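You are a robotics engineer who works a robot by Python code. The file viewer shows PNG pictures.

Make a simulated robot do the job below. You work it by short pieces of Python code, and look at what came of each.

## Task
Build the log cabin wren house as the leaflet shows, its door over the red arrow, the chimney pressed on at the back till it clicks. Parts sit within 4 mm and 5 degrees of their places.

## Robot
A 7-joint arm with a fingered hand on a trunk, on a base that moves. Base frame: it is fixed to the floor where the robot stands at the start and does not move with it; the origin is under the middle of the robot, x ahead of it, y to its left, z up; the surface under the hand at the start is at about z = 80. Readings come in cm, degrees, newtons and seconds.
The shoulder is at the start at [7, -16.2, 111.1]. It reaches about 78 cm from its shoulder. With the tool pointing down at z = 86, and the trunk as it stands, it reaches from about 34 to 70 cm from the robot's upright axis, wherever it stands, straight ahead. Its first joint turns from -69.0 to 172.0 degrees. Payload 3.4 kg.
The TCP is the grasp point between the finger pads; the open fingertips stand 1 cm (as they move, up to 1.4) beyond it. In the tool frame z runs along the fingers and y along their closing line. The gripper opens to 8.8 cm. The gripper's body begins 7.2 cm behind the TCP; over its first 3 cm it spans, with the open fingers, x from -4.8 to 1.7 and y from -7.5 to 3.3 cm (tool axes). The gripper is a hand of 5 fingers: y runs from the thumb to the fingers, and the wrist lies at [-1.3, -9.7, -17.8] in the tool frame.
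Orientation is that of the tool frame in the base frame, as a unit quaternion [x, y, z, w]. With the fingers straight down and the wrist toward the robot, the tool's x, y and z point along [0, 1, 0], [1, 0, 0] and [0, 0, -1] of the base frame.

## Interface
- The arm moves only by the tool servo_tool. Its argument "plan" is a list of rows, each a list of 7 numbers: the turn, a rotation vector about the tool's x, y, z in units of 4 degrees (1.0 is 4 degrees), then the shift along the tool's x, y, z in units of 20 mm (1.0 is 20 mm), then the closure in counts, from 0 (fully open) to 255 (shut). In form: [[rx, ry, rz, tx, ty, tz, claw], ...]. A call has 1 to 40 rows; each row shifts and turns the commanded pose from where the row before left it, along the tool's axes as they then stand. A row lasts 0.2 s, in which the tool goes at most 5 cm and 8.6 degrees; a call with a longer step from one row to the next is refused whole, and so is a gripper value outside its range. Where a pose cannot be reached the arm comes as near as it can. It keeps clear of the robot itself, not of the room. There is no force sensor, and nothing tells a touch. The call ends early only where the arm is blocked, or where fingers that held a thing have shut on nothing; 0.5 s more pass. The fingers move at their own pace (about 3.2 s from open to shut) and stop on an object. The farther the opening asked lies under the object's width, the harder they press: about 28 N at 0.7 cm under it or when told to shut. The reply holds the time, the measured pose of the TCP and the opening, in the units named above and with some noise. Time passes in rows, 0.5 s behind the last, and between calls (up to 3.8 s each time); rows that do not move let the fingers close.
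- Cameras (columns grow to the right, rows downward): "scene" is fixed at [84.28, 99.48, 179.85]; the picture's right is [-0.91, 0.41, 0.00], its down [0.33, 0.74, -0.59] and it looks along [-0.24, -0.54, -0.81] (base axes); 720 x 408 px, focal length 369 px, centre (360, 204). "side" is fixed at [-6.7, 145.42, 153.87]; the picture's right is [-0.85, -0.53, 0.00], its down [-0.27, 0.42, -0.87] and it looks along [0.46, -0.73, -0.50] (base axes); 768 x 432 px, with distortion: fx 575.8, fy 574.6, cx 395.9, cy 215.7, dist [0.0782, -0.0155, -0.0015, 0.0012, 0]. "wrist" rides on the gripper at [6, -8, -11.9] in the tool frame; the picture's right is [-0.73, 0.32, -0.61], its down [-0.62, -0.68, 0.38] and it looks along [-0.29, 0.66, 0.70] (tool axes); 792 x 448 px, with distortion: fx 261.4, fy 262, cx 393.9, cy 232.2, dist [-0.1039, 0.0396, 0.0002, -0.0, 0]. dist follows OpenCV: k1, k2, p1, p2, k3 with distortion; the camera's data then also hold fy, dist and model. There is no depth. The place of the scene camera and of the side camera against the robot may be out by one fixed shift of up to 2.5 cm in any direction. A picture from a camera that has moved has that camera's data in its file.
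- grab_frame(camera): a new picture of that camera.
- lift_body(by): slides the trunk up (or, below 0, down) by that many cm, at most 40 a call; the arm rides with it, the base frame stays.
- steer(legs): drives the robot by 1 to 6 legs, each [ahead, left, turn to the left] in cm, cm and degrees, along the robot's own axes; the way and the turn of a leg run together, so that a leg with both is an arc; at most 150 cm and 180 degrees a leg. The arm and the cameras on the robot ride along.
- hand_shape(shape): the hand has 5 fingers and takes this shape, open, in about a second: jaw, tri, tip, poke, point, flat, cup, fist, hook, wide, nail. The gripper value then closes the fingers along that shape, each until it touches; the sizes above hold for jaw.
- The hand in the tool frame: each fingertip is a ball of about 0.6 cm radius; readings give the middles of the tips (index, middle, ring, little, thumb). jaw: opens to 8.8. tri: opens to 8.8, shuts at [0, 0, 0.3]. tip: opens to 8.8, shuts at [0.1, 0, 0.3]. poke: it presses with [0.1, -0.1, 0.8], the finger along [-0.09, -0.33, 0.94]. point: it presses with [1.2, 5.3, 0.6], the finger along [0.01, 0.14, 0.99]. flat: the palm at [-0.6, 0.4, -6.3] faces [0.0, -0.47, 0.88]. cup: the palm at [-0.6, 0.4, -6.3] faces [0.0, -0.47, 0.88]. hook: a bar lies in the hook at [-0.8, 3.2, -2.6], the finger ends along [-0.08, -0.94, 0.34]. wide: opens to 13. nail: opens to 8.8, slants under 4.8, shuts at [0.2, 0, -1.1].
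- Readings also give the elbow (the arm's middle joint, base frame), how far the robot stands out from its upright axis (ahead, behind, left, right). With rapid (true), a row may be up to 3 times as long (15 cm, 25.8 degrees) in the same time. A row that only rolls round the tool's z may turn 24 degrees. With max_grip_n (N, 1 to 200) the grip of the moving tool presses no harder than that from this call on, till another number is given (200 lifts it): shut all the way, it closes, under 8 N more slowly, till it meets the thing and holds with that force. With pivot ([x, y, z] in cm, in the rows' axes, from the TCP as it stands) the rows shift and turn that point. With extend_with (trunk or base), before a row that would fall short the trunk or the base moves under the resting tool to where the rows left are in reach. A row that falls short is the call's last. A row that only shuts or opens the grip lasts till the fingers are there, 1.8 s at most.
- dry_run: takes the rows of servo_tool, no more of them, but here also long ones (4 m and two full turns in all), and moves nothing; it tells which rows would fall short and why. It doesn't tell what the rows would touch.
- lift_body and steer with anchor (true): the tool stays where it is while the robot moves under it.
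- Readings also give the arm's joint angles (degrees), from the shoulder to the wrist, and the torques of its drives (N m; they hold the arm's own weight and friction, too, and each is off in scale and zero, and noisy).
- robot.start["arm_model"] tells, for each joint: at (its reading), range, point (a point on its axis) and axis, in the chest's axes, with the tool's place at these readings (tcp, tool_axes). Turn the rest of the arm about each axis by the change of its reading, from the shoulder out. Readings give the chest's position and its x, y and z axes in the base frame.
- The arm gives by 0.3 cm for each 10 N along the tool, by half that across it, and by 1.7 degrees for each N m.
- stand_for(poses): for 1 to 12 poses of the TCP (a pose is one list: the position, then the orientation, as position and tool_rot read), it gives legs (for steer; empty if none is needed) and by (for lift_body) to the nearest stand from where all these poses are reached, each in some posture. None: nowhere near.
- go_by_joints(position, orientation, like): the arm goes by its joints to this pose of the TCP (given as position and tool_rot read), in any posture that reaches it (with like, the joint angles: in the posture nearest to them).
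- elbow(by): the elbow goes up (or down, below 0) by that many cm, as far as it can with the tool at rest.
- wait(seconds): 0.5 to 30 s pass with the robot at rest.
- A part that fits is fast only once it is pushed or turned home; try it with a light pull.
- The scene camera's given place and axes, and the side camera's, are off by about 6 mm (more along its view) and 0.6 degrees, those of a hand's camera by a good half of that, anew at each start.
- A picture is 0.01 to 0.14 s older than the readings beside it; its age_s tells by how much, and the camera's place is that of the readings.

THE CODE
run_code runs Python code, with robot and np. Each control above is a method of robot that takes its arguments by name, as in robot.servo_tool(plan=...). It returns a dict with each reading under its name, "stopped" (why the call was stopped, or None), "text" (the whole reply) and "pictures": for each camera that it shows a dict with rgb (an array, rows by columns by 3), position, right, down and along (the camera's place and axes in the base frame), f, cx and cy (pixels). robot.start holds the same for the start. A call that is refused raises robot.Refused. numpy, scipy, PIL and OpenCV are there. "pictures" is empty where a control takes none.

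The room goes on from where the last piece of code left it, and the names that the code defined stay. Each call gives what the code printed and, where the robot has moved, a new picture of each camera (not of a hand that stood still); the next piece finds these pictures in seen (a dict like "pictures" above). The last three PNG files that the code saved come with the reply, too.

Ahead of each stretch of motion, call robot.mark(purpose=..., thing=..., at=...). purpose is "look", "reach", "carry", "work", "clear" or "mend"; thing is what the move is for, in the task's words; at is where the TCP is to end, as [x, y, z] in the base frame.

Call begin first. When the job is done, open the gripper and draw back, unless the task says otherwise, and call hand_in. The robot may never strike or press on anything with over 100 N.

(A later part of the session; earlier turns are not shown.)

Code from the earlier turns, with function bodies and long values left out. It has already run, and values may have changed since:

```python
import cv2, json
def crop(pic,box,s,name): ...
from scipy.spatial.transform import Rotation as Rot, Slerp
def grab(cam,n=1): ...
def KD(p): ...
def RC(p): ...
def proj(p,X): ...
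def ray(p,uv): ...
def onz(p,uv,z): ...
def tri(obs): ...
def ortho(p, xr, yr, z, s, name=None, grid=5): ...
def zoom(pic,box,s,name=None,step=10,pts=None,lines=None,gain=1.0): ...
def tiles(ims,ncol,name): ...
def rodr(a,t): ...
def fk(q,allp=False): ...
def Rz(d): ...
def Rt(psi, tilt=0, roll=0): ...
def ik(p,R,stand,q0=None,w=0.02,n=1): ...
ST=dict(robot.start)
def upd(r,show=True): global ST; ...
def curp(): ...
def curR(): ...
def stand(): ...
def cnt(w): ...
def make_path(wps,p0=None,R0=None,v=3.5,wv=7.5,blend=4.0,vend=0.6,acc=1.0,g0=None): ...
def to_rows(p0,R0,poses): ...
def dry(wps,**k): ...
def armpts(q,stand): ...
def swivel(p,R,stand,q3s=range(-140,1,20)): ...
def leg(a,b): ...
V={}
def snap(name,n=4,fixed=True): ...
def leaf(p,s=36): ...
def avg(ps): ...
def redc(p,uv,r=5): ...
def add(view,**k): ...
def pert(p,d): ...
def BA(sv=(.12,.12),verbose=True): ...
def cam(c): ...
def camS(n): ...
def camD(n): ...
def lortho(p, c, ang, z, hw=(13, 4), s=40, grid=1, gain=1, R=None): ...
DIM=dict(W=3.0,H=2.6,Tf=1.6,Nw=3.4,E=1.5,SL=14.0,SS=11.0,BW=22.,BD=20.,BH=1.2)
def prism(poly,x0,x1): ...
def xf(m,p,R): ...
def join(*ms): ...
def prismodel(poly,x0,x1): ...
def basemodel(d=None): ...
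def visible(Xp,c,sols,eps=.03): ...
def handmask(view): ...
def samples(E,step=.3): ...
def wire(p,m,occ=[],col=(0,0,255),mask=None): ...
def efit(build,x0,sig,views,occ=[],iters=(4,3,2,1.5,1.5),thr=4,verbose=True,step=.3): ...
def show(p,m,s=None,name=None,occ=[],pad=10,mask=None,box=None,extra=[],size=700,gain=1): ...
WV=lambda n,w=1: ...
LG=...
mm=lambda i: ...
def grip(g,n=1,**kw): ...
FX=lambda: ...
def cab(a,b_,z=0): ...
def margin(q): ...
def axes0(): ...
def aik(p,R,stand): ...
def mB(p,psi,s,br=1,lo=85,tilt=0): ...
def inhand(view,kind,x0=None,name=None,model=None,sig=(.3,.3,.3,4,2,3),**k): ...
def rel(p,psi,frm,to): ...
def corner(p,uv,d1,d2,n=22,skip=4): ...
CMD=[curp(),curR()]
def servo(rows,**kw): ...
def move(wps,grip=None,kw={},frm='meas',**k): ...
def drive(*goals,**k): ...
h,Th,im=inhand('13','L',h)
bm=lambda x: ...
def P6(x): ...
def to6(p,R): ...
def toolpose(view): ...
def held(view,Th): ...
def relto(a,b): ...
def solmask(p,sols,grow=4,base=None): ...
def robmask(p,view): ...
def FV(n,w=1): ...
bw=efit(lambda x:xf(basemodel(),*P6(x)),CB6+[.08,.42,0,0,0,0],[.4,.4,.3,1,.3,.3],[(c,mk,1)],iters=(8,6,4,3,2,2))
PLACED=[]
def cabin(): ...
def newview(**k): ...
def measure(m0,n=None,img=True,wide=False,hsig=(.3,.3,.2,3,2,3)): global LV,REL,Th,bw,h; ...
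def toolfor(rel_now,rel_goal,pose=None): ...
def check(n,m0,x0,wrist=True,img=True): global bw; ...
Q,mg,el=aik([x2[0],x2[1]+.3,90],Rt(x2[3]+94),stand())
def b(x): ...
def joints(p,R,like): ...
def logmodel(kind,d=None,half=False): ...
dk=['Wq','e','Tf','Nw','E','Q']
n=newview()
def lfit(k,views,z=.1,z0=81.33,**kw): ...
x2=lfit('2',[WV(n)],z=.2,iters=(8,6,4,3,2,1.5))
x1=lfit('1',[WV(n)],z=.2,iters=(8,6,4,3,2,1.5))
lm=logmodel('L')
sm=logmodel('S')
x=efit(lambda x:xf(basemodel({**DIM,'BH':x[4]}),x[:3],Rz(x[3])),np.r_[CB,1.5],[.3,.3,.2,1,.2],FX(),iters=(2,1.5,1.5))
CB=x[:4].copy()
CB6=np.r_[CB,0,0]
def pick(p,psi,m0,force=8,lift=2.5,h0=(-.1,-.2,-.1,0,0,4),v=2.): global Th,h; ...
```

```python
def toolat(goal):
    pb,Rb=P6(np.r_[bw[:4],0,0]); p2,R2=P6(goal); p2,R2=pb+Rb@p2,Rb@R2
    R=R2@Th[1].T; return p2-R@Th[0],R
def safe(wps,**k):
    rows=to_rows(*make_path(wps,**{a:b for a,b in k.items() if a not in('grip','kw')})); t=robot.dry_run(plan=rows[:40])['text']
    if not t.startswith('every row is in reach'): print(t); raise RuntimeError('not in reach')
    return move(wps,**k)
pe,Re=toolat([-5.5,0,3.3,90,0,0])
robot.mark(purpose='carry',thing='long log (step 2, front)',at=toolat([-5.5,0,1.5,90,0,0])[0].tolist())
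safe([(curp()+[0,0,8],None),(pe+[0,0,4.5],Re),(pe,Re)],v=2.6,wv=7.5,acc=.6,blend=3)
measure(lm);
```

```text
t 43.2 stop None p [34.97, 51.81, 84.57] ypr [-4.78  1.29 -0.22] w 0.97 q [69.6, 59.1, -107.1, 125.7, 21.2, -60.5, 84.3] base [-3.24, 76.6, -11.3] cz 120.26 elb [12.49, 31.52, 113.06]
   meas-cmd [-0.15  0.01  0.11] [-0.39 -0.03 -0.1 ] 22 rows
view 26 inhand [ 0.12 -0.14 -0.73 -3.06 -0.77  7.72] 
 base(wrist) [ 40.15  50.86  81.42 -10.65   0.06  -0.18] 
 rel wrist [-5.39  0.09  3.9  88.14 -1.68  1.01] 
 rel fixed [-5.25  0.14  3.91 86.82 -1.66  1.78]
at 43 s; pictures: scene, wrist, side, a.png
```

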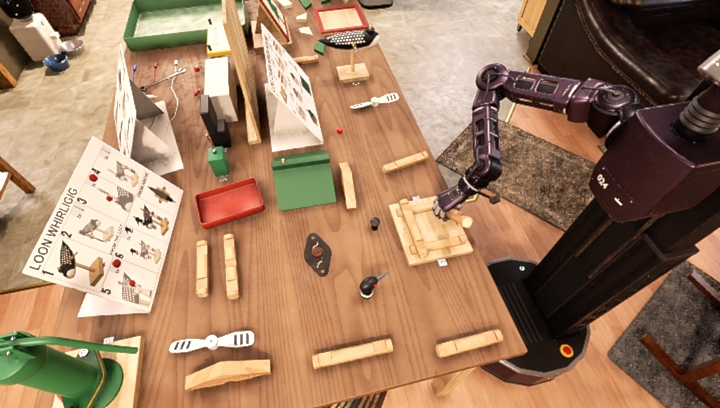

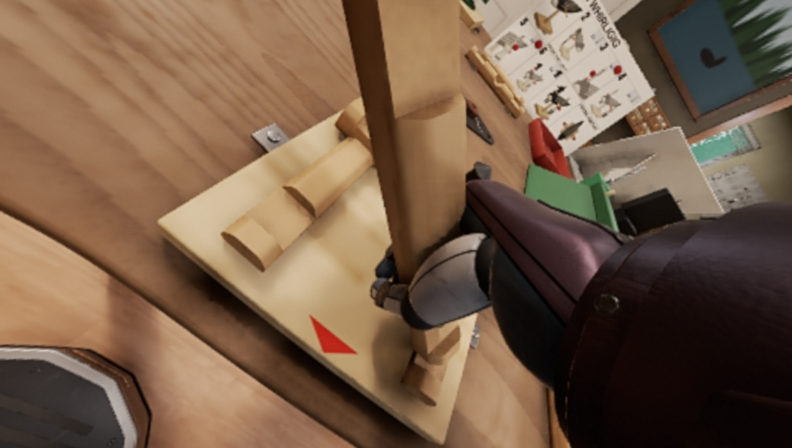

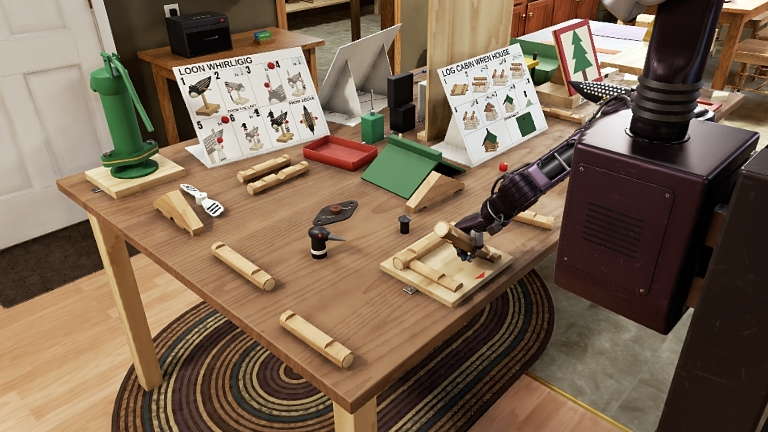

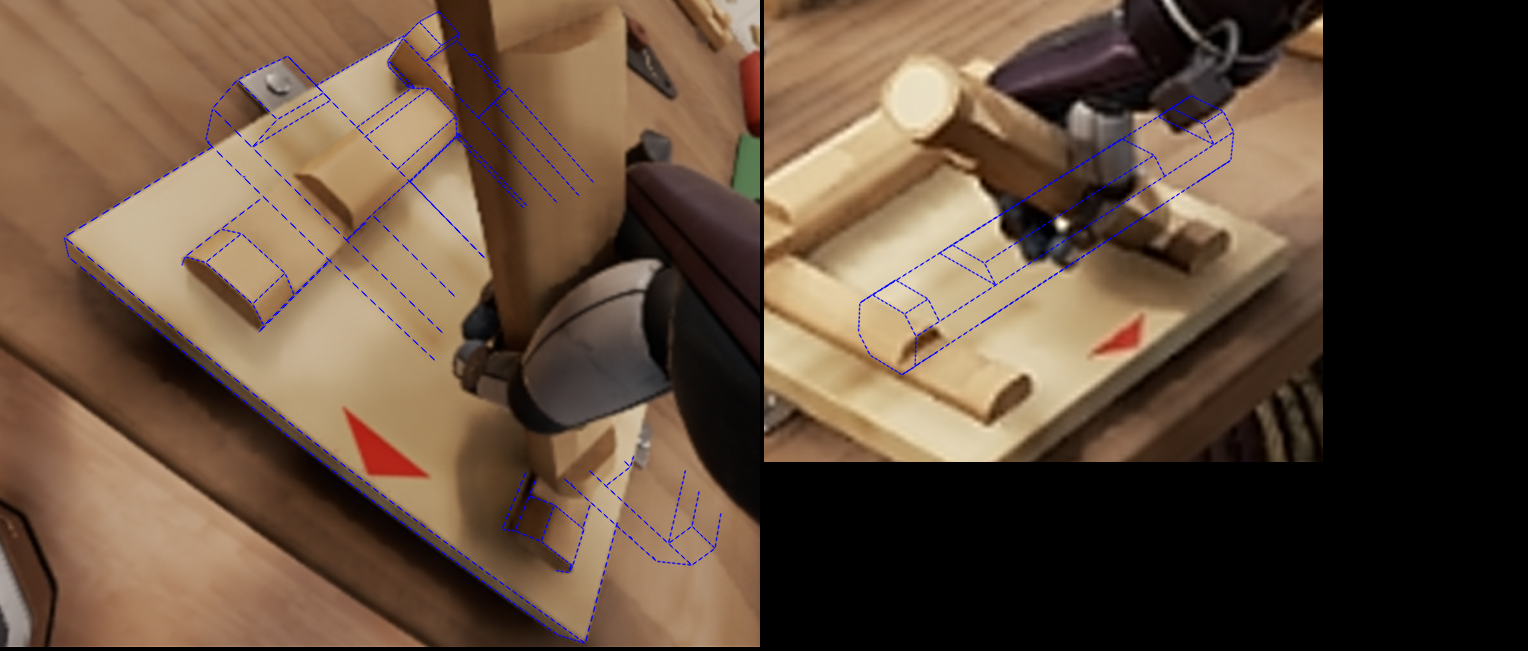

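```python
n=newview(); print(ST['fingertips'],ST['joint torques'])
tiles([zoom(V[n]['W'],(320,0,520,420),2.5,step=20,gain=1.3),zoom(V[n]['D'],(420,205,510,290),7,gain=1.3),zoom(V[n]['S'],(420,180,490,255),7)],3,'a.png')
A=tri([(camD(n),(440.7,229)),(camS(n),(467,222))]); print(A, relto((A[0],np.eye(3)),P6(CB6)))
```

```text
[[0.54, 0.6, 0.18], [-0.84, 0.91, 0.2], [-2.3, 1.63, -0.05], [-3.65, 1.6, -1.01], [0.21, -0.52, 0.06]] [7.16, 2.84, 2.3, 0.58, -0.19, -0.34, 0.15]
(array([36.68, 60.63, 95.66]), [0.08, 0.08]) [-5.26  9.36 14.29 10.69  0.    0.  ]
at 43 s; pictures: a.png
```

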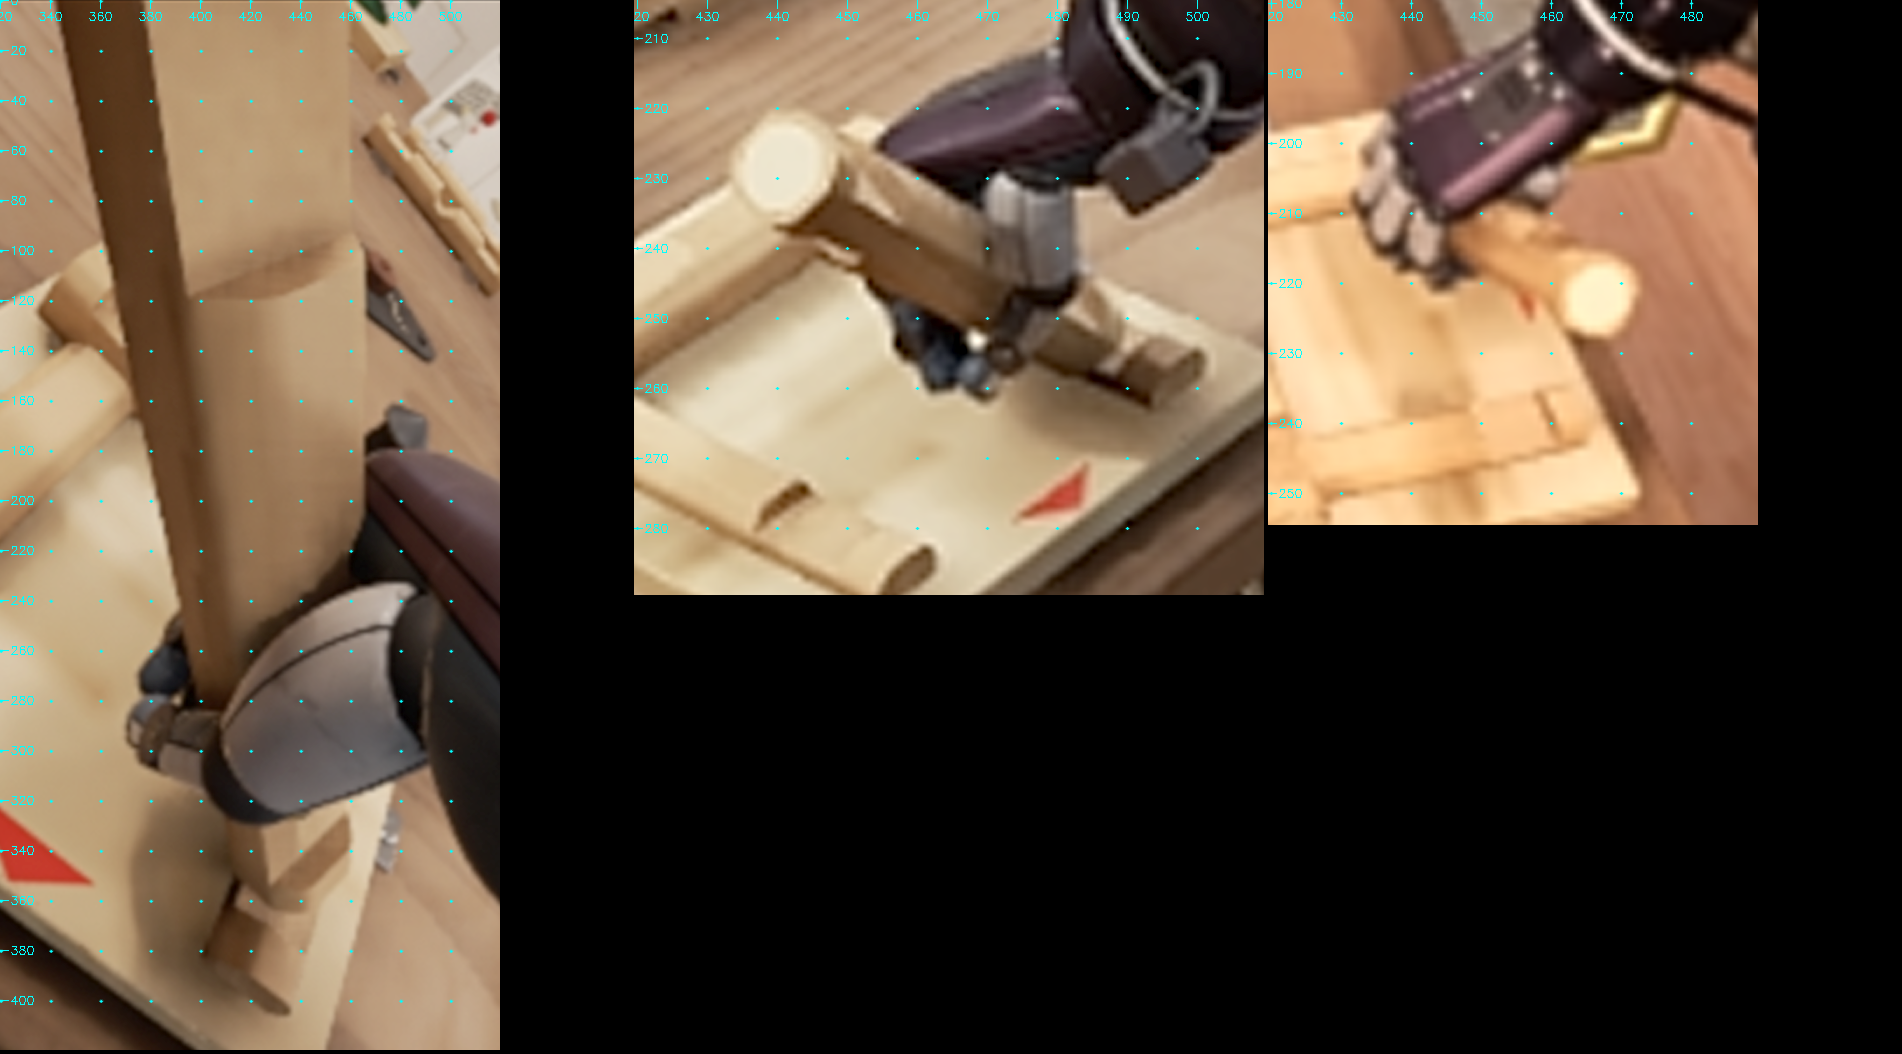

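```python
pb,Rb=P6(CB6); pw,Rw=P6(bw); cw=xf(cabin(),pb,Rb)
def PL(x): return np.array(x[:3]),Rot.from_euler('ZYX',x[3:],degrees=True).as_matrix()
def tocab(c,pb,Rb):
    q=dict(c); q['position']=Rb.T@(c['position']-pb)
    for k in('right','down','along'): q[k]=Rb.T@c[k]
    return q
mk=np.zeros((448,792),np.uint8); cv2.fillPoly(mk,[np.array([(368,290),(378,255),(395,235),(398,278),(410,270),(430,243),(462,225),(470,180),(792,180),(792,448),(500,448),(480,315),(425,335),(400,322),(372,312)])],1)
vs=[(tocab(cam(n),pw,Rw),mk,1)]+[(tocab(c,pb,Rb),None,1) for c,m_,w_ in FV(n)]
best=None
for roll in(-20,0,20):
    xl=efit(lambda x:xf(lm,*PL(x)),[-5.2,1.45,8.15,90,-38,roll],[.4,.4,.4,3,3,15],vs,iters=(10,8,6,4,3,2),occ=cabin()[1])
    if roll==0: keep=xl
xl=keep; m=xf(lm,*PL(xl))
tiles([show(vs[0][0],m,mask=mk,box=(320,0,520,420)),show(vs[2][0],m,size=500),show(vs[1][0],m,size=400)],3,'a.png')
```

```text
fit [ -5.46   1.47   8.13  87.43 -38.47 -24.55] sd [0.02 0.01 0.02 0.18 0.09 0.44] [(89, 0.57), (223, 0.74), (235, 0.98)]
fit [ -5.3    1.39   8.32  90.34 -37.38  -0.19] sd [0.03 0.01 0.02 0.21 0.09 0.68] [(65, 0.83), (212, 0.99), (204, 0.91)]
fit [ -5.3    1.6    8.17  90.41 -37.46  31.71] sd [0.02 0.02 0.02 0.21 0.1  0.51] [(58, 0.5), (217, 1.0), (225, 0.98)]
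at 43 s; pictures: a.png
```

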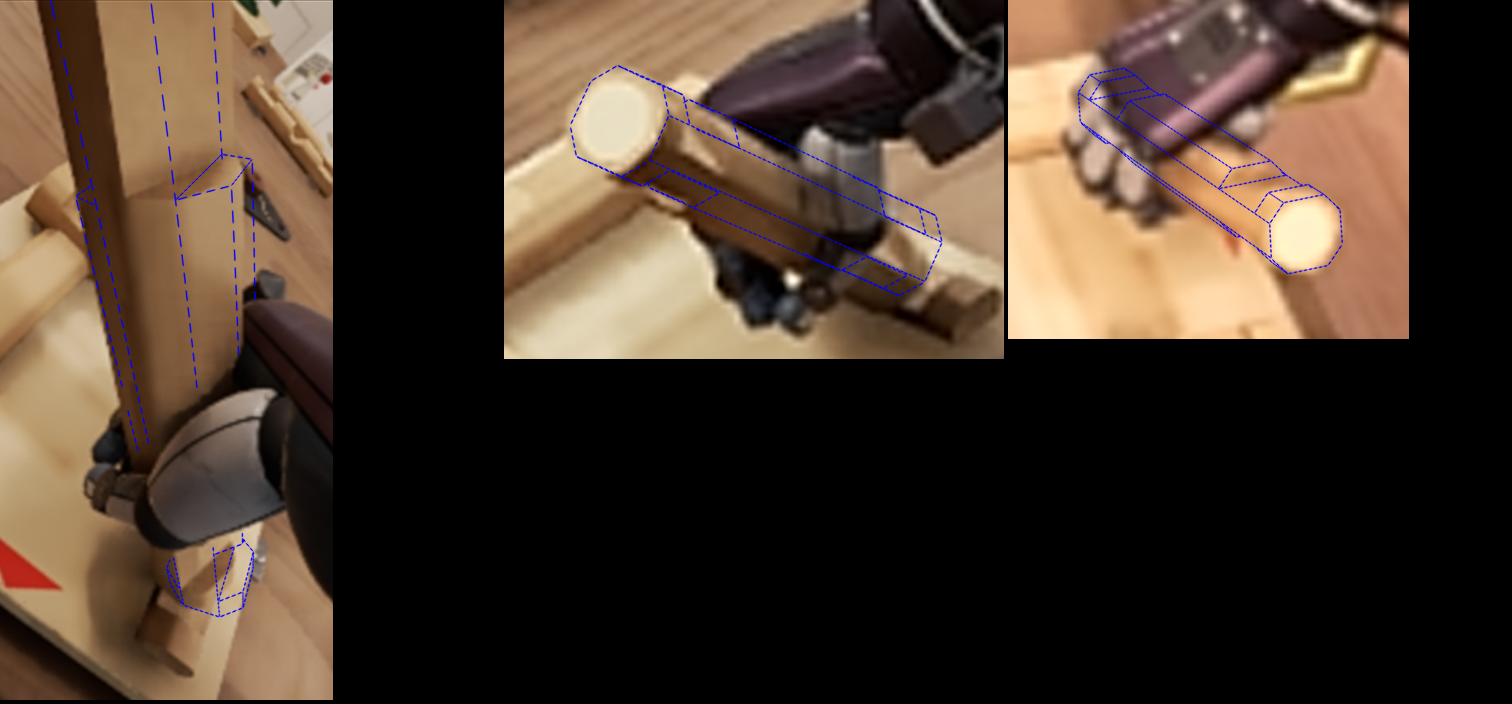

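```python
fits=[efit(lambda x:xf(lm,*PL(x)),[-5.3,1.45,8.15,90,-38,roll],[.4,.4,.4,3,3,15],vs,iters=(8,6,4,3,2),occ=cabin()[1]) for roll in(-33,-42,-52)]
tiles([show(vs[0][0],xf(lm,*PL(x)),mask=mk,box=(320,0,520,420)) for x in fits],3,'a.png')
xl=fits[1]; p,R=PL(xl); p,R=pw+Rw@p,Rw@R; print('in tool',curR().T@(p-curp()),(curR().T@R).round(2))
```

```text
fit [ -5.46   1.47   8.13  87.45 -38.47 -24.6 ] sd [0.02 0.01 0.02 0.18 0.09 0.44] [(89, 0.54), (224, 0.74), (237, 0.99)]
fit [ -5.19   1.47   8.2   90.38 -37.77 -44.73] sd [0.02 0.01 0.02 0.19 0.09 0.93] [(63, 0.74), (222, 0.76), (219, 1.02)]
fit [ -5.18   1.46   8.2   90.34 -37.7  -45.73] sd [0.02 0.01 0.02 0.18 0.09 0.93] [(63, 0.9), (218, 0.76), (212, 1.17)]
in tool [ 1.46  0.08 -5.05] [[ 0.78  0.5  -0.37]
 [ 0.06 -0.65 -0.76]
 [-0.62  0.57 -0.54]]
at 43 s; pictures: a.png
```

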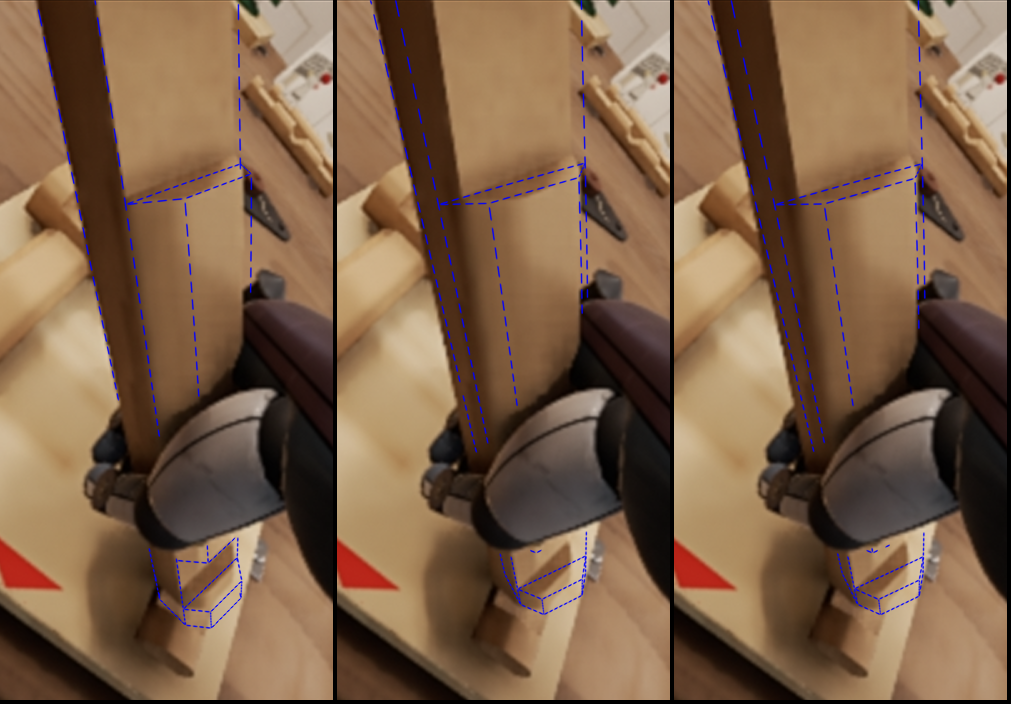

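```python
xl=np.array([-5.4,1.47,8.15,88.5,-38.3,-24.6])
def tf(xl,goal):
    (p1,R1),(p2,R2)=PL(xl),PL(goal); p1,R1,p2,R2=pw+Rw@p1,Rw@R1,pw+Rw@p2,Rw@R2; dR=R2@R1.T
    return p2+dR@(curp()-p1),dR@curR()
for g in([-5.5,0,6.5,90,-20,-15],[-5.5,0,5.6,90,-10,-12],[-5.5,0,5,90,0,-10],[-5.5,0,5,90,0,0],[-5.5,0,5,90,0,-20]):
    p,R=tf(xl,g); Q,mg,el=aik(p,R,stand()); i=mg[1].argmax()
    print(g,'tcp',(Rw.T@(p-pw)).round(1),'tips',((np.array(ST['fingertips'])@R.T+p-pw)@Rw).round(1).tolist(),'m',mg[1,i].round(),Q[1,i].round())
```

```text
[-5.5, 0, 6.5, 90, -20, -15] tcp [-5.8 -3.   2.2] tips [[-5.4, -2.4, 1.8], [-4.8, -3.7, 2.1], [-3.7, -4.8, 2.6], [-3.3, -5.8, 3.9], [-6.4, -2.9, 2.2]] m 15.0 [  88.   48. -128.  120.   34.  -66.   77.]
[-5.5, 0, 5.6, 90, -10, -12] tcp [-6.  -3.7  1.9] tips [[-5.6, -3.2, 1.4], [-4.9, -4.4, 1.9], [-3.8, -5.4, 2.5], [-3.3, -6.1, 3.9], [-6.5, -3.6, 2.0]] m 9.0 [  91.   40. -133.  118.   40.  -72.   77.]
[-5.5, 0, 5, 90, 0, -10] tcp [-6.1 -4.3  2.1] tips [[-5.7, -3.9, 1.4], [-5.0, -5.0, 2.1], [-3.9, -5.9, 2.8], [-3.3, -6.3, 4.3], [-6.6, -4.2, 2.1]] m 5.0 [  95.   28. -142.  115.   47.  -75.   81.]
[-5.5, 0, 5, 90, 0, 0] tcp [-6.6 -4.3  2.2] tips [[-6.3, -3.9, 1.5], [-5.5, -5.0, 2.0], [-4.3, -5.9, 2.6], [-3.5, -6.3, 4.0], [-7.1, -4.2, 2.3]] m 7.0 [  93.   31. -136.  110.   57.  -74.   66.]
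[-5.5, 0, 5, 90, 0, -20] tcp [-5.6 -4.3  2. ] tips [[-5.1, -3.9, 1.4], [-4.5, -5.0, 2.2], [-3.5, -5.9, 3.1], [-3.2, -6.3, 4.7], [-6.1, -4.2, 1.9]] m -0.0 [  93.   28. -143.  118.   35.  -81.   92.]
at 43 s; pictures: none, as the robot has not moved
```

```python
g1=tf(xl,[-5.4,1.3,8.8,89,-35,-23]); g2=tf(xl,[-5.5,.3,7,90,-18,-14]); g3=tf(xl,[-5.5,.3,5.0,90,-3,-6])
robot.mark(purpose='mend',thing='long log (step 2, front)',at=g3[0].tolist())
safe([g1,g2,g3],v=1.2,wv=4,acc=.4)
n=newview(); print(ST['fingertips'],ST['joint torques'])
vs=[(tocab(cam(n),pw,Rw),mk,1)]+[(tocab(c,pb,Rb),m_,1) for c,m_,w_ in FV(n)]
xl=efit(lambda x:xf(lm,*PL(x)),[-5.5,.3,5.0,90,-3,-6],[.4,.4,.4,3,3,15],vs,iters=(10,8,6,4,3,2),occ=cabin()[1]); m=xf(lm,*PL(xl))
tiles([show(vs[0][0],m,mask=mk,box=(280,0,520,420)),show(vs[2][0],m,size=500,pad=25),show(vs[1][0],m,size=400,pad=20)],3,'a.png')
```

```text
t 46.0 stop None p [33.39, 48.27, 83.08] ypr [ -4.11  23.58 -32.83] w 0.93 q [86.2, 37.1, -127.5, 114.4, 45.9, -80.0, 69.5] base [-3.23, 76.6, -11.3] cz 120.33 elb [22.88, 37.92, 116.88]
   meas-cmd [-0.04 -0.01 -0.07] [ 0.12 -0.23 -0.46] 12 rows
[[0.33, 0.57, 0.22], [-0.88, 0.83, 0.16], [-2.3, 1.28, -0.04], [-3.65, 1.6, -1.01], [0.24, -0.67, 0.11]] [11.04, 0.11, 3.18, 0.24, -0.26, -0.17, 0.17]
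fit [-5.59  0.65  5.39 89.55 -4.74 -8.98] sd [0.02 0.02 0.02 0.18 0.12 0.62] [(68, 0.91), (153, 0.49), (137, 0.98)]
at 46 s; pictures: scene, wrist, side, a.png
```

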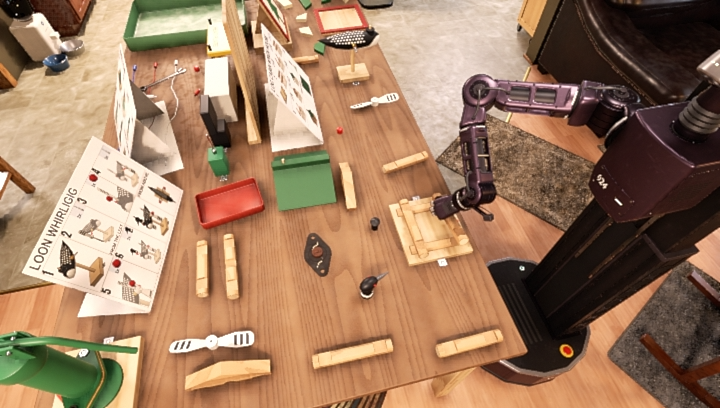

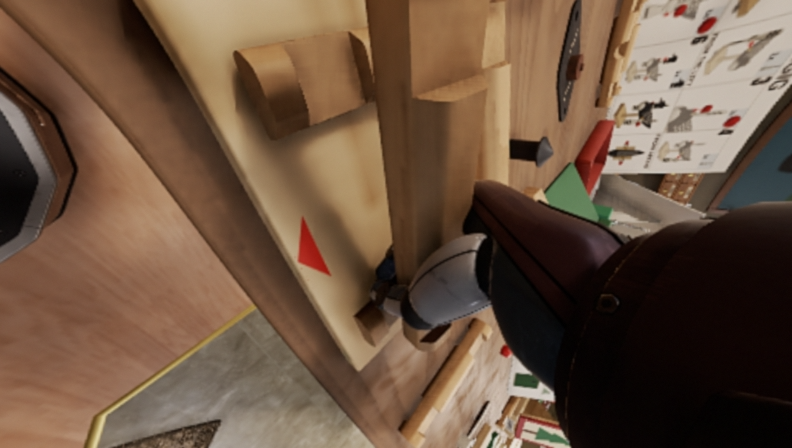

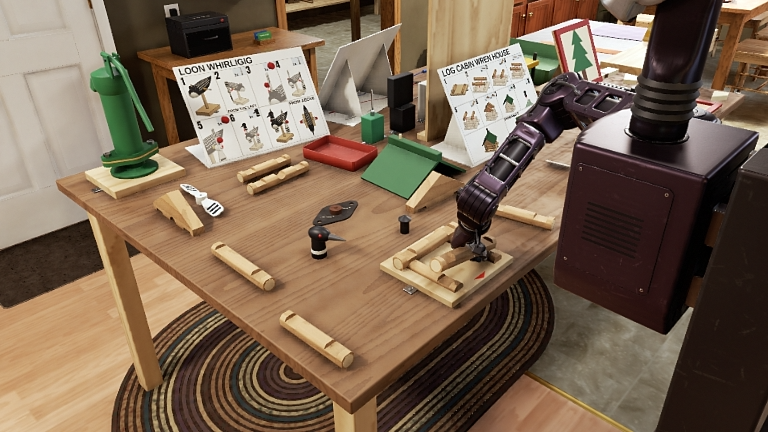

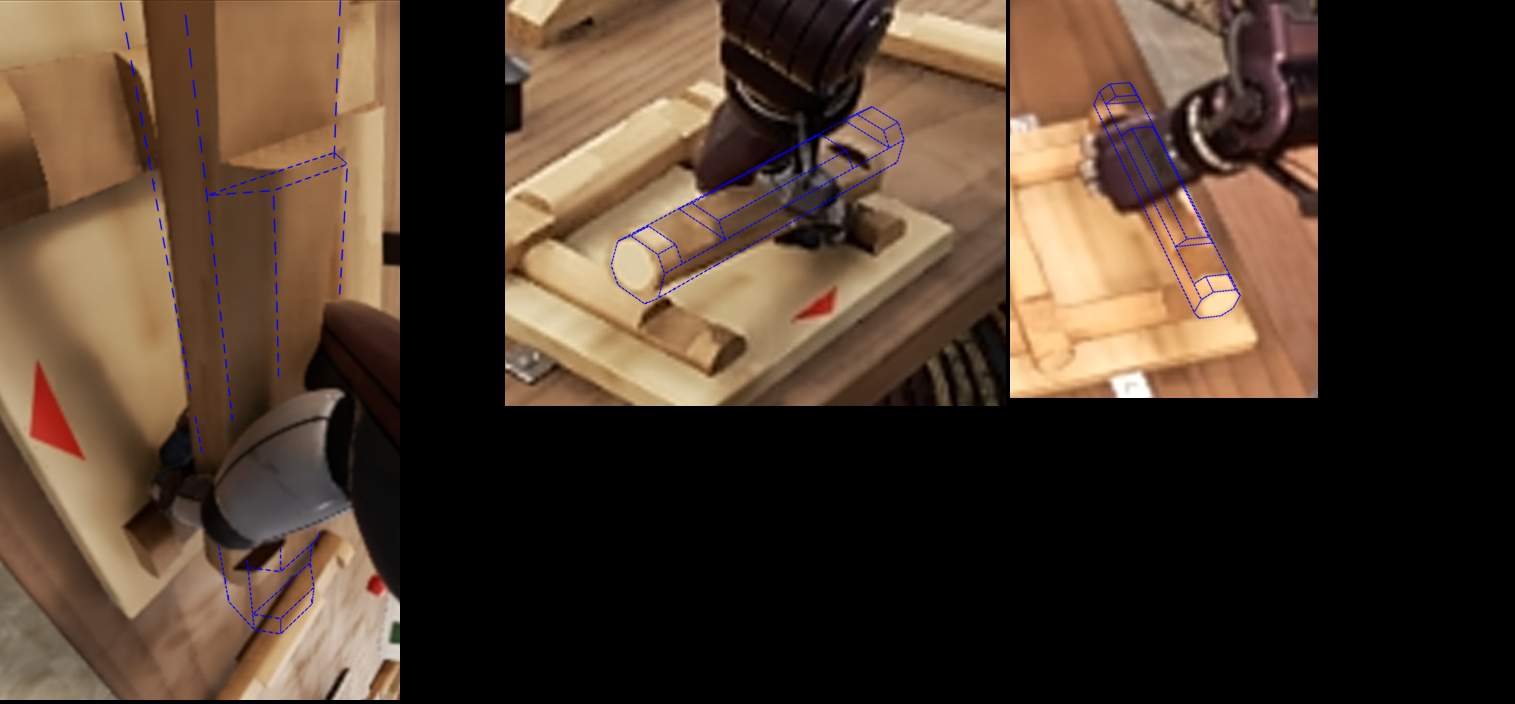

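```python
fits=[efit(lambda x:xf(lm,*PL(x)),x0,[.4,.4,.4,3,3,15],vs,iters=(10,8,6,4,3,2),occ=cabin()[1]) for x0 in([-5.6,.9,4.5,88,-12,-6],[-5.6,.9,4.3,87,-14,0])]
xl=fits[0]; m=xf(lm,*PL(xl))
tiles([show(vs[0][0],m,mask=mk,box=(280,0,520,420)),show(vs[0][0],xf(lm,*PL(fits[1])),mask=mk,box=(280,0,520,420)),show(vs[2][0],m,size=500,pad=25)],3,'a.png')
print(((np.array(ST['fingertips'])@curR().T+curp()-pw)@Rw).round(1).tolist())
```

```text
fit [ -5.15   0.95   4.67  91.13 -11.29  -4.53] sd [0.02 0.02 0.02 0.11 0.09 0.36] [(83, 0.29), (141, 0.51), (137, 0.49)]
fit [ -5.29   0.92   4.44  90.81 -14.94  -7.27] sd [0.03 0.02 0.03 0.18 0.15 0.67] [(32, 0.61), (128, 0.54), (139, 0.77)]
[[-5.8, -3.6, 1.1], [-5.2, -4.5, 1.7], [-4.3, -5.5, 2.3], [-3.3, -6.0, 3.6], [-6.9, -3.7, 1.7]]
at 46 s; pictures: a.png
```

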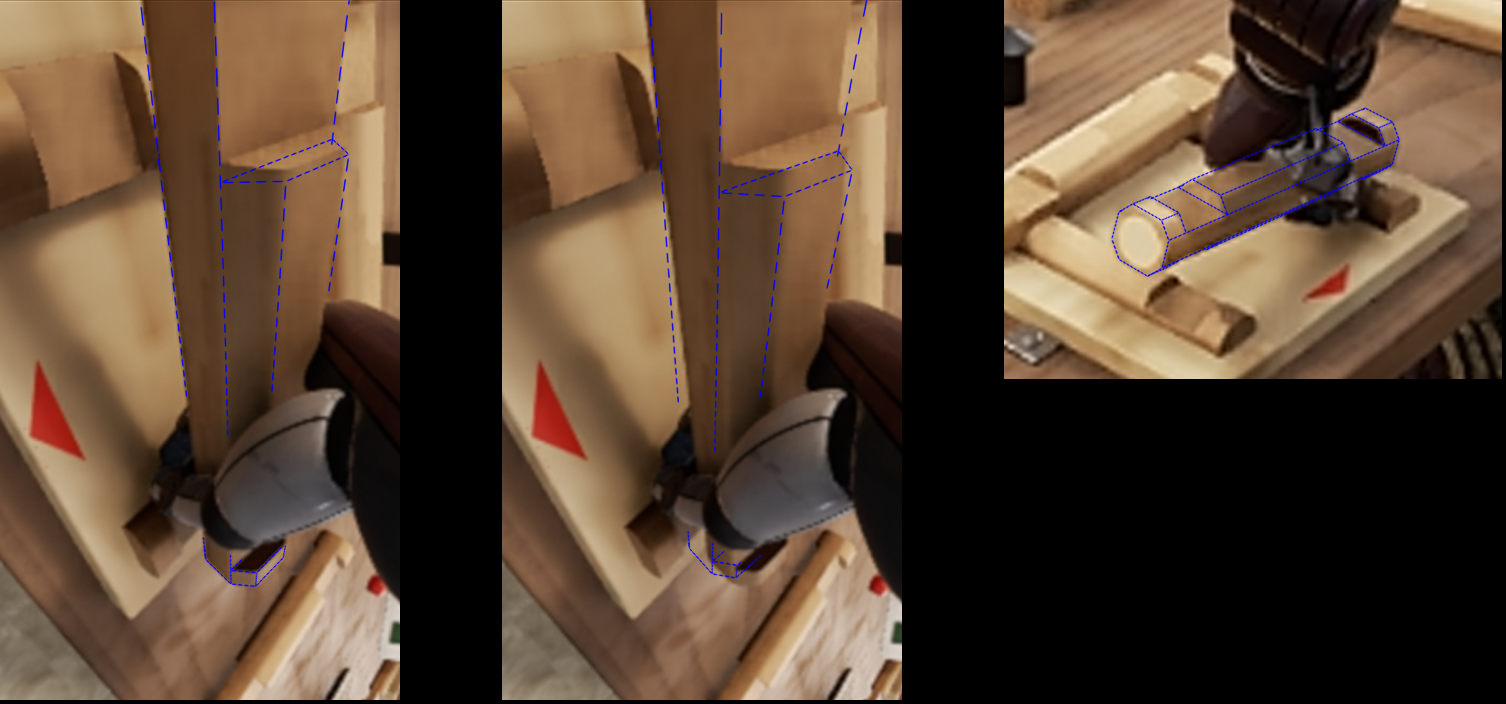

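```python
p0=curp();R0=curR(); a=p0+Rw@[-.2,-.6,-.1]; e=a+Rw@[1.0,0,.7]
poses=[((p0+a)/2,R0,255),(a,R0,255)]+[(a+(e-a)*t,R0,cnt(.3+3.5*t)) for t in np.linspace(0,1,12)[1:]]
servo(to_rows(p0,R0,poses))
n=newview(); print(ST['fingertips'],ST['joint torques'])
tiles([zoom(V[n]['D'],(385,215,515,310),6,step=0,gain=1.2),zoom(V[n]['S'],(400,180,490,265),6,step=0)],2,'a.png')
```

```text
t 49.1 stop None p [33.81, 47.56, 83.81] ypr [ -3.9   23.12 -32.9 ] w 4.08 q [90.0, 36.7, -130.9, 114.0, 47.5, -77.0, 69.7] base [-3.24, 76.6, -11.3] cz 120.25 elb [23.17, 37.99, 118.48]
   meas-cmd [-0.3   0.01  0.06] [ 0.02 -0.69 -0.22] 13 rows
[[0.5, 2.58, 0.32], [-0.94, 2.69, 0.27], [-2.36, 3.08, 0.01], [-3.63, 2.62, -1.0], [0.0, -2.49, 0.19]] [9.51, 0.22, 1.63, -0.66, -0.31, 0.09, 0.2]
at 49 s; pictures: scene, wrist, side, a.png
```

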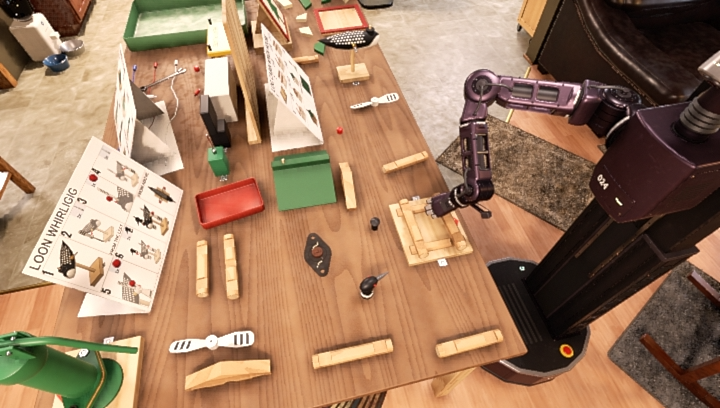

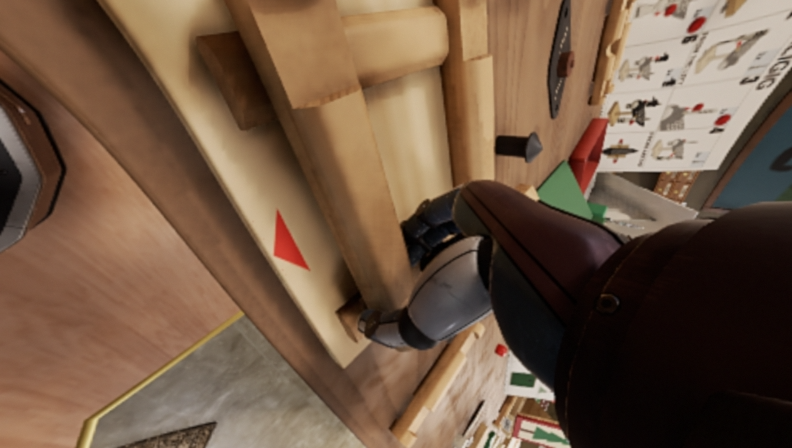

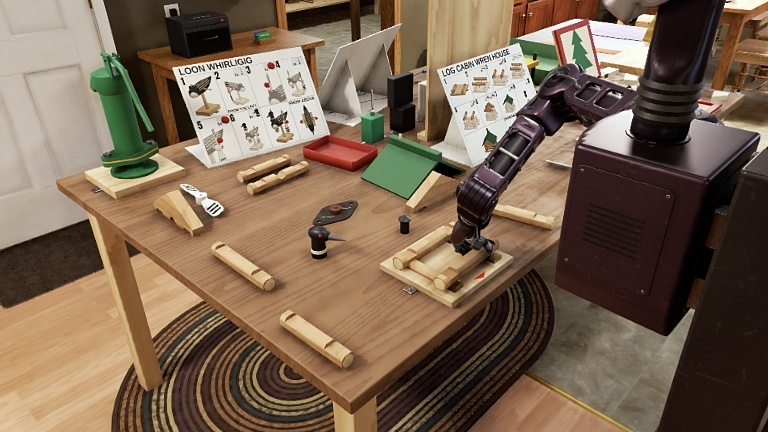

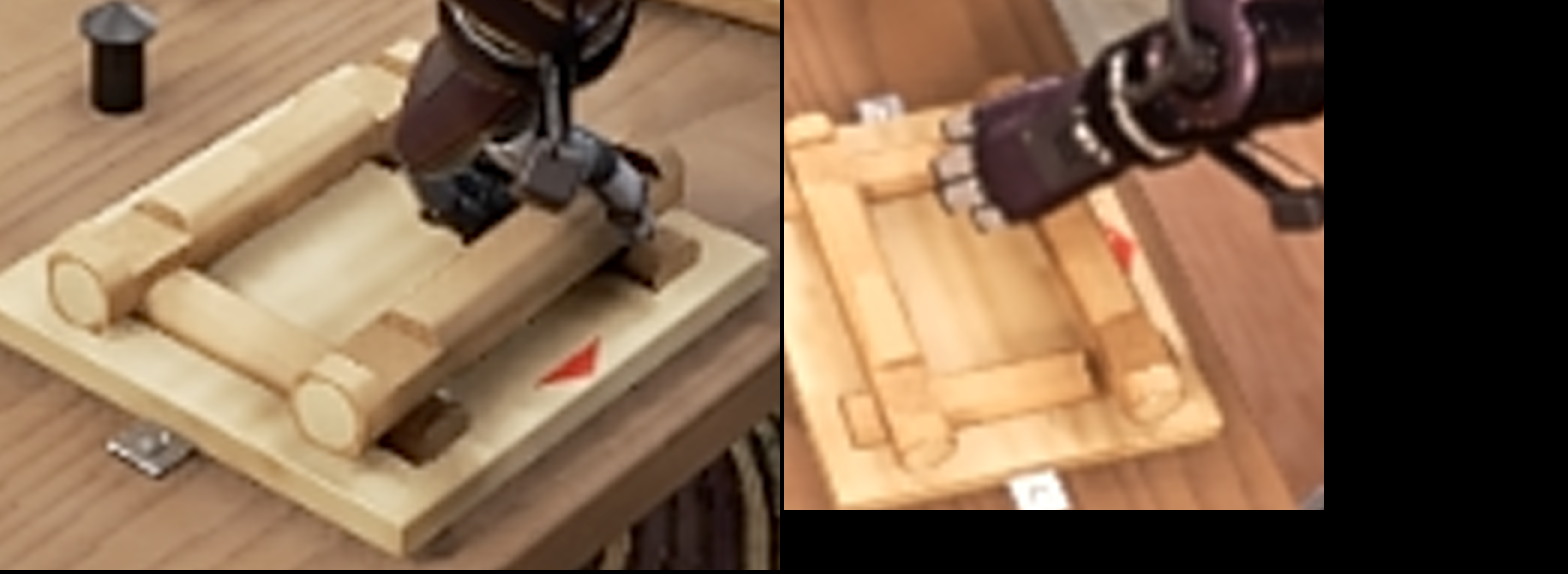

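```python
def cviews(n): return [(tocab(cam(n),pw,Rw),handmask(n),1)]+[(tocab(c,pb,Rb),m_,1) for c,m_,w_ in FV(n)]
vs=cviews(n)
print(tri([(vs[2][0],(439,284)),(vs[1][0],(462,247))]))
fits=[efit(lambda x:xf(lm,*PL(x)),x0,[.4,.4,.4,3,3,15],vs,iters=(10,8,6,4,3,2),occ=cabin()[1]) for x0 in([-6.1,0,2.8,93,0,0],[-6.1,0,2.8,94,0,-10])]
xl=fits[0]; m=xf(lm,*PL(xl))
tiles([show(vs[0][0],m,mask=vs[0][1],box=(190,0,500,400)),show(vs[2][0],m,size=500,pad=25)],3,'a.png')
print(((np.array(ST['fingertips'])@curR().T+curp()-pw)@Rw).round(1).tolist())
```

```text
(array([-6.24, 10.43,  2.3 ]), [0.08, 0.08])
fit [-5.67  0.43  2.32 92.07  0.38 -3.  ] sd [0.02 0.02 0.04 0.21 0.43 0.46] [(97, 0.46), (128, 0.49), (164, 0.45)]
fit [ -6.01   0.46   2.78  91.77   1.2  -21.96] sd [0.02 0.02 0.04 0.16 0.33 0.51] [(78, 0.25), (126, 0.78), (141, 0.77)]
[[-3.5, -3.9, 0.9], [-2.9, -5.0, 1.6], [-2.1, -6.0, 2.4], [-1.8, -6.5, 4.0], [-7.9, -4.8, 3.2]]
at 49 s; pictures: a.png
```

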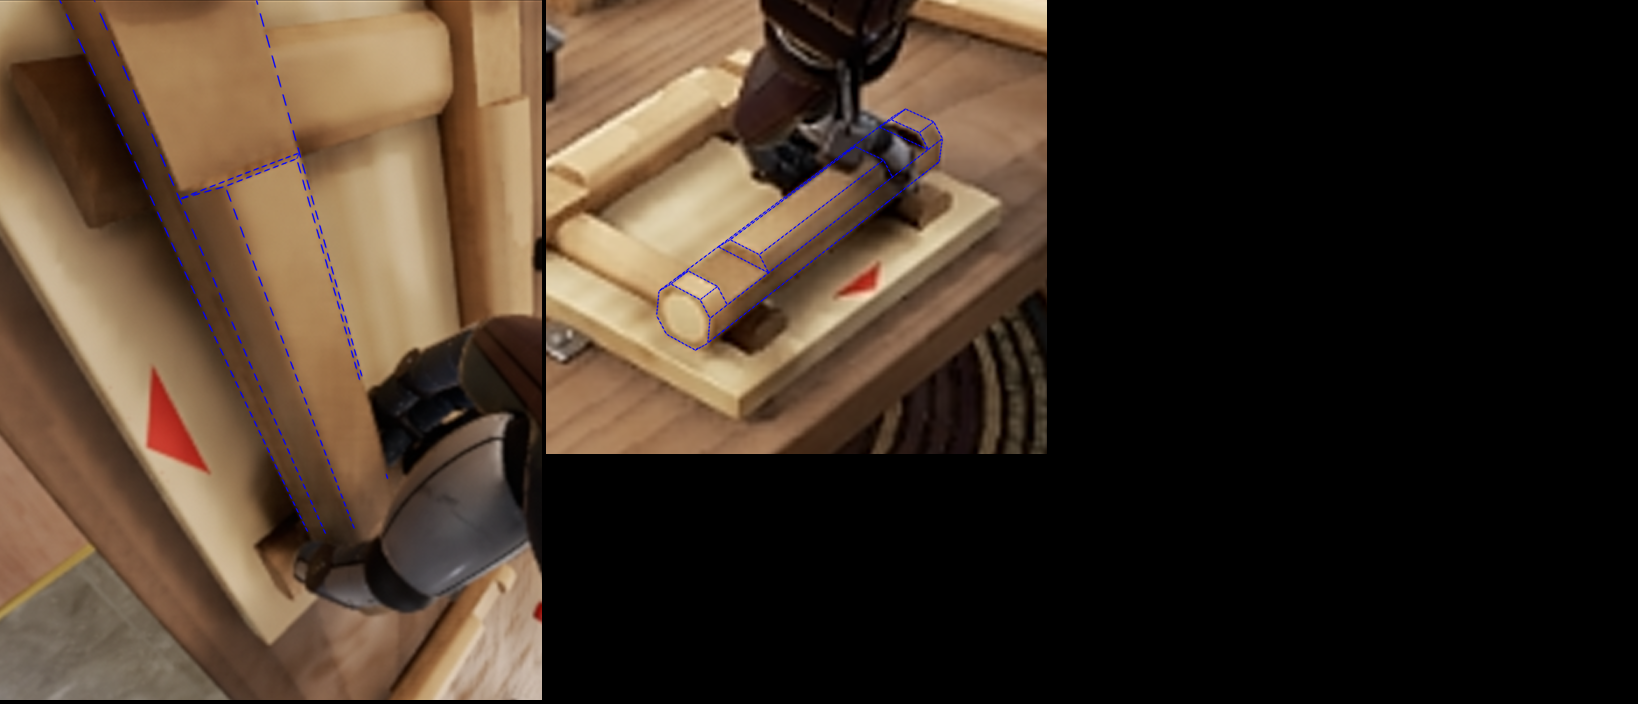

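```python
pg=pw+Rw@[-5.6,.45,2.3+.15]; Rg=Rt(bw[3]+2.1+4)
robot.mark(purpose='mend',thing='long log (step 2, front)',at=pg.tolist())
Rm=Slerp([0,1],Rot.from_matrix(np.array([curR(),Rg])))([.2]).as_matrix()[0]
safe([(curp()+Rw@[.3,.6,2.8],Rm),(pg+[0,0,3],Rg),(pg,Rg)],grip=cnt(4.5),v=1.5,wv=6,blend=1.5)
n=newview(); vs=cviews(n)
x=efit(lambda x:xf(lm,*PL(x)),xl,[.4,.4,.4,3,3,5],vs[:1],iters=(8,6,4,3,2),occ=cabin()[1])
x=efit(lambda x:xf(lm,*PL(x)),xl,[.4,.4,.4,3,3,5],vs[1:],iters=(3,2),occ=cabin()[1])
h,Th,im=inhand(n,'L',[0,0,.15,0,0,4],name='a.png')
```

```text
t 51.8 stop None p [34.8, 52.34, 83.54] ypr [-4.3   0.48 -0.18] w 4.55 q [79.0, 55.0, -121.8, 125.1, 16.3, -58.4, 94.8] base [-3.23, 76.6, -11.3] cz 120.27 elb [15.15, 31.93, 114.86]
   meas-cmd [-0.2   0.01 -0.24] [-0.12 -0.19  0.03] 11 rows
fit [-5.75  0.47  2.25 92.2   0.1  -0.11] sd [0.01 0.01 0.01 0.1  0.13 0.48] [(172, 0.29)]
fit [-5.74  0.5   2.32 92.1   0.23 -2.86] sd [0.07 0.07 0.08 0.47 0.56 1.9 ] [(132, 0.29), (140, 0.29)]
fit [ 0.03 -0.24 -0.11 -0.71  0.1   4.17] sd [0.01 0.01 0.01 0.4  0.11 0.08] [(261, 0.27)]
at 52 s; pictures: scene, wrist, side, a.png
```

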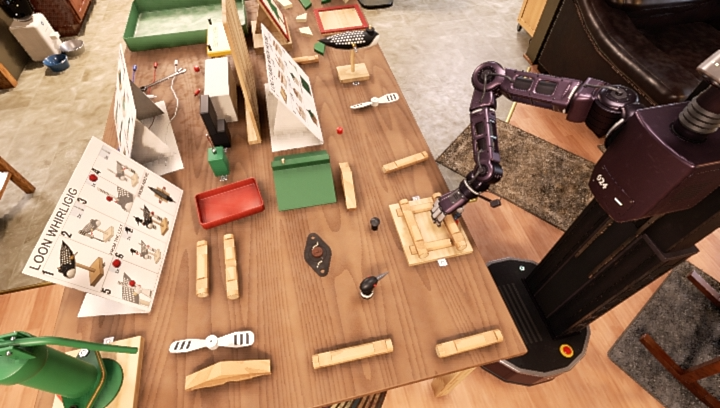

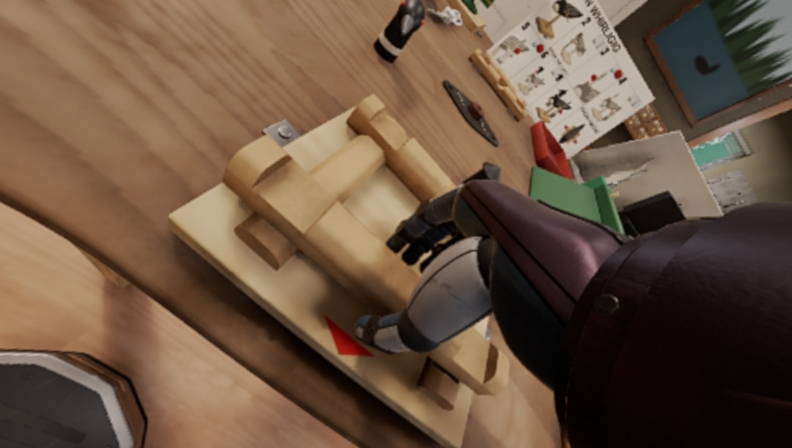

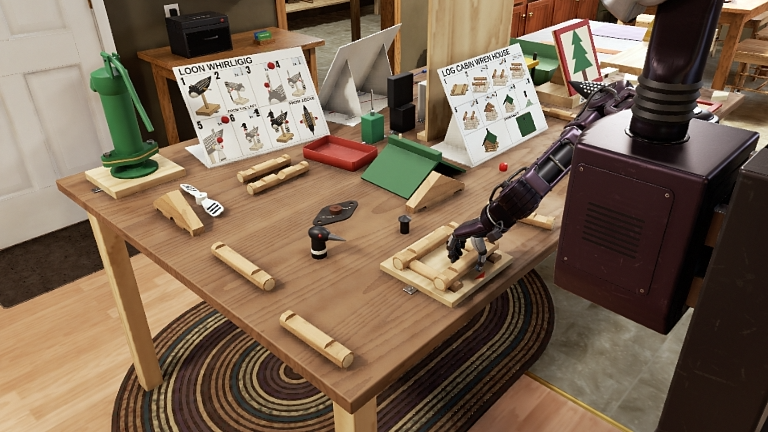

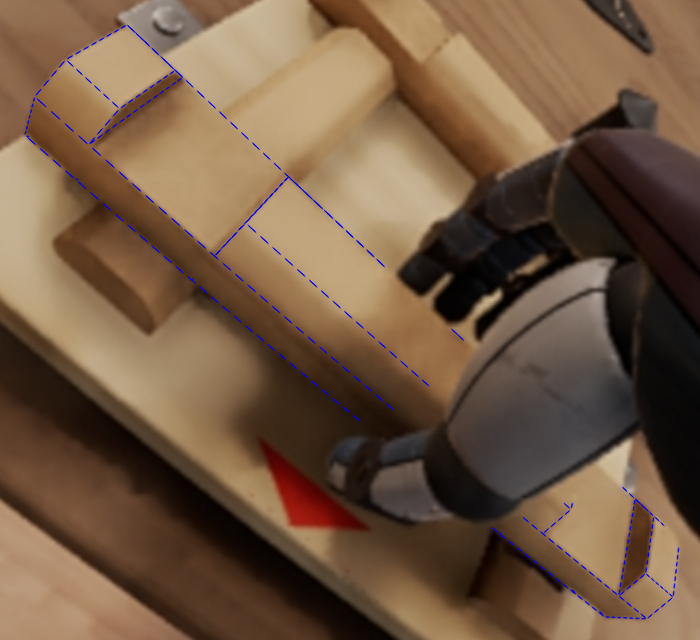

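```python
for v,x0 in(('4',[-.1,0,.6,0,0,2.3]),('9',[-.1,-.2,0,0,0,5]),('12',[-.1,-.2,0,0,0,4.5]),('21',[-.1,-.2,0,0,0,4.5])): inhand(v,'L',x0)
servo([[0,0,0,0,-.04,-.12,cnt(3.6)],[0,0,0,0,0,0,255.]],max_grip_n=8); print(ST['fingertips'])
h=np.array([0,-.15,.1,0,0,5.]); rw,rf=measure(lm)
```

```text
fit [-0.11  0.1   0.73  0.28 -0.08  2.79] sd [0.01 0.01 0.01 0.37 0.14 0.1 ] [(254, 0.25)]
fit [-0.08 -0.16  0.11 -0.1  -0.26  5.75] sd [0.01 0.01 0.01 0.36 0.13 0.1 ] [(261, 0.27)]
fit [-0.11 -0.17  0.03 -0.45  0.07  4.23] sd [0.01 0.01 0.01 0.39 0.12 0.09] [(239, 0.26)]
fit [-0.08 -0.26  0.19 -1.13 -0.16  3.88] sd [0.01 0.01 0.01 0.41 0.11 0.08] [(230, 0.28)]
t 53.6 stop None p [34.84, 52.28, 83.94] ypr [-4.3   0.48 -0.18] w 2.45 q [79.4, 55.4, -121.7, 125.7, 16.7, -58.6, 94.5] base [-3.24, 76.6, -11.3] cz 120.27 elb [15.13, 31.8, 115.33]
   meas-cmd [-0.08 -0.06 -0.09] [-0.12 -0.19  0.03] 2 rows
[[0.47, 1.68, 0.3], [-0.83, 1.69, 0.3], [-2.32, 1.58, 0.04], [-3.51, 1.27, -0.96], [0.04, -2.22, 0.13]]
view 31 inhand [ 0.14 -0.21  0.13 -0.21  0.19  5.31] 
 base(wrist) [ 40.16  50.89  81.55 -10.65   0.01  -0.15] 
 rel wrist [-5.71  0.5   2.27 91.04  0.41  0.04] 
 rel fixed [-5.71  0.54  2.3  91.06 -0.05  0.09]
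at 54 s; pictures: scene, wrist, side, a.png
```

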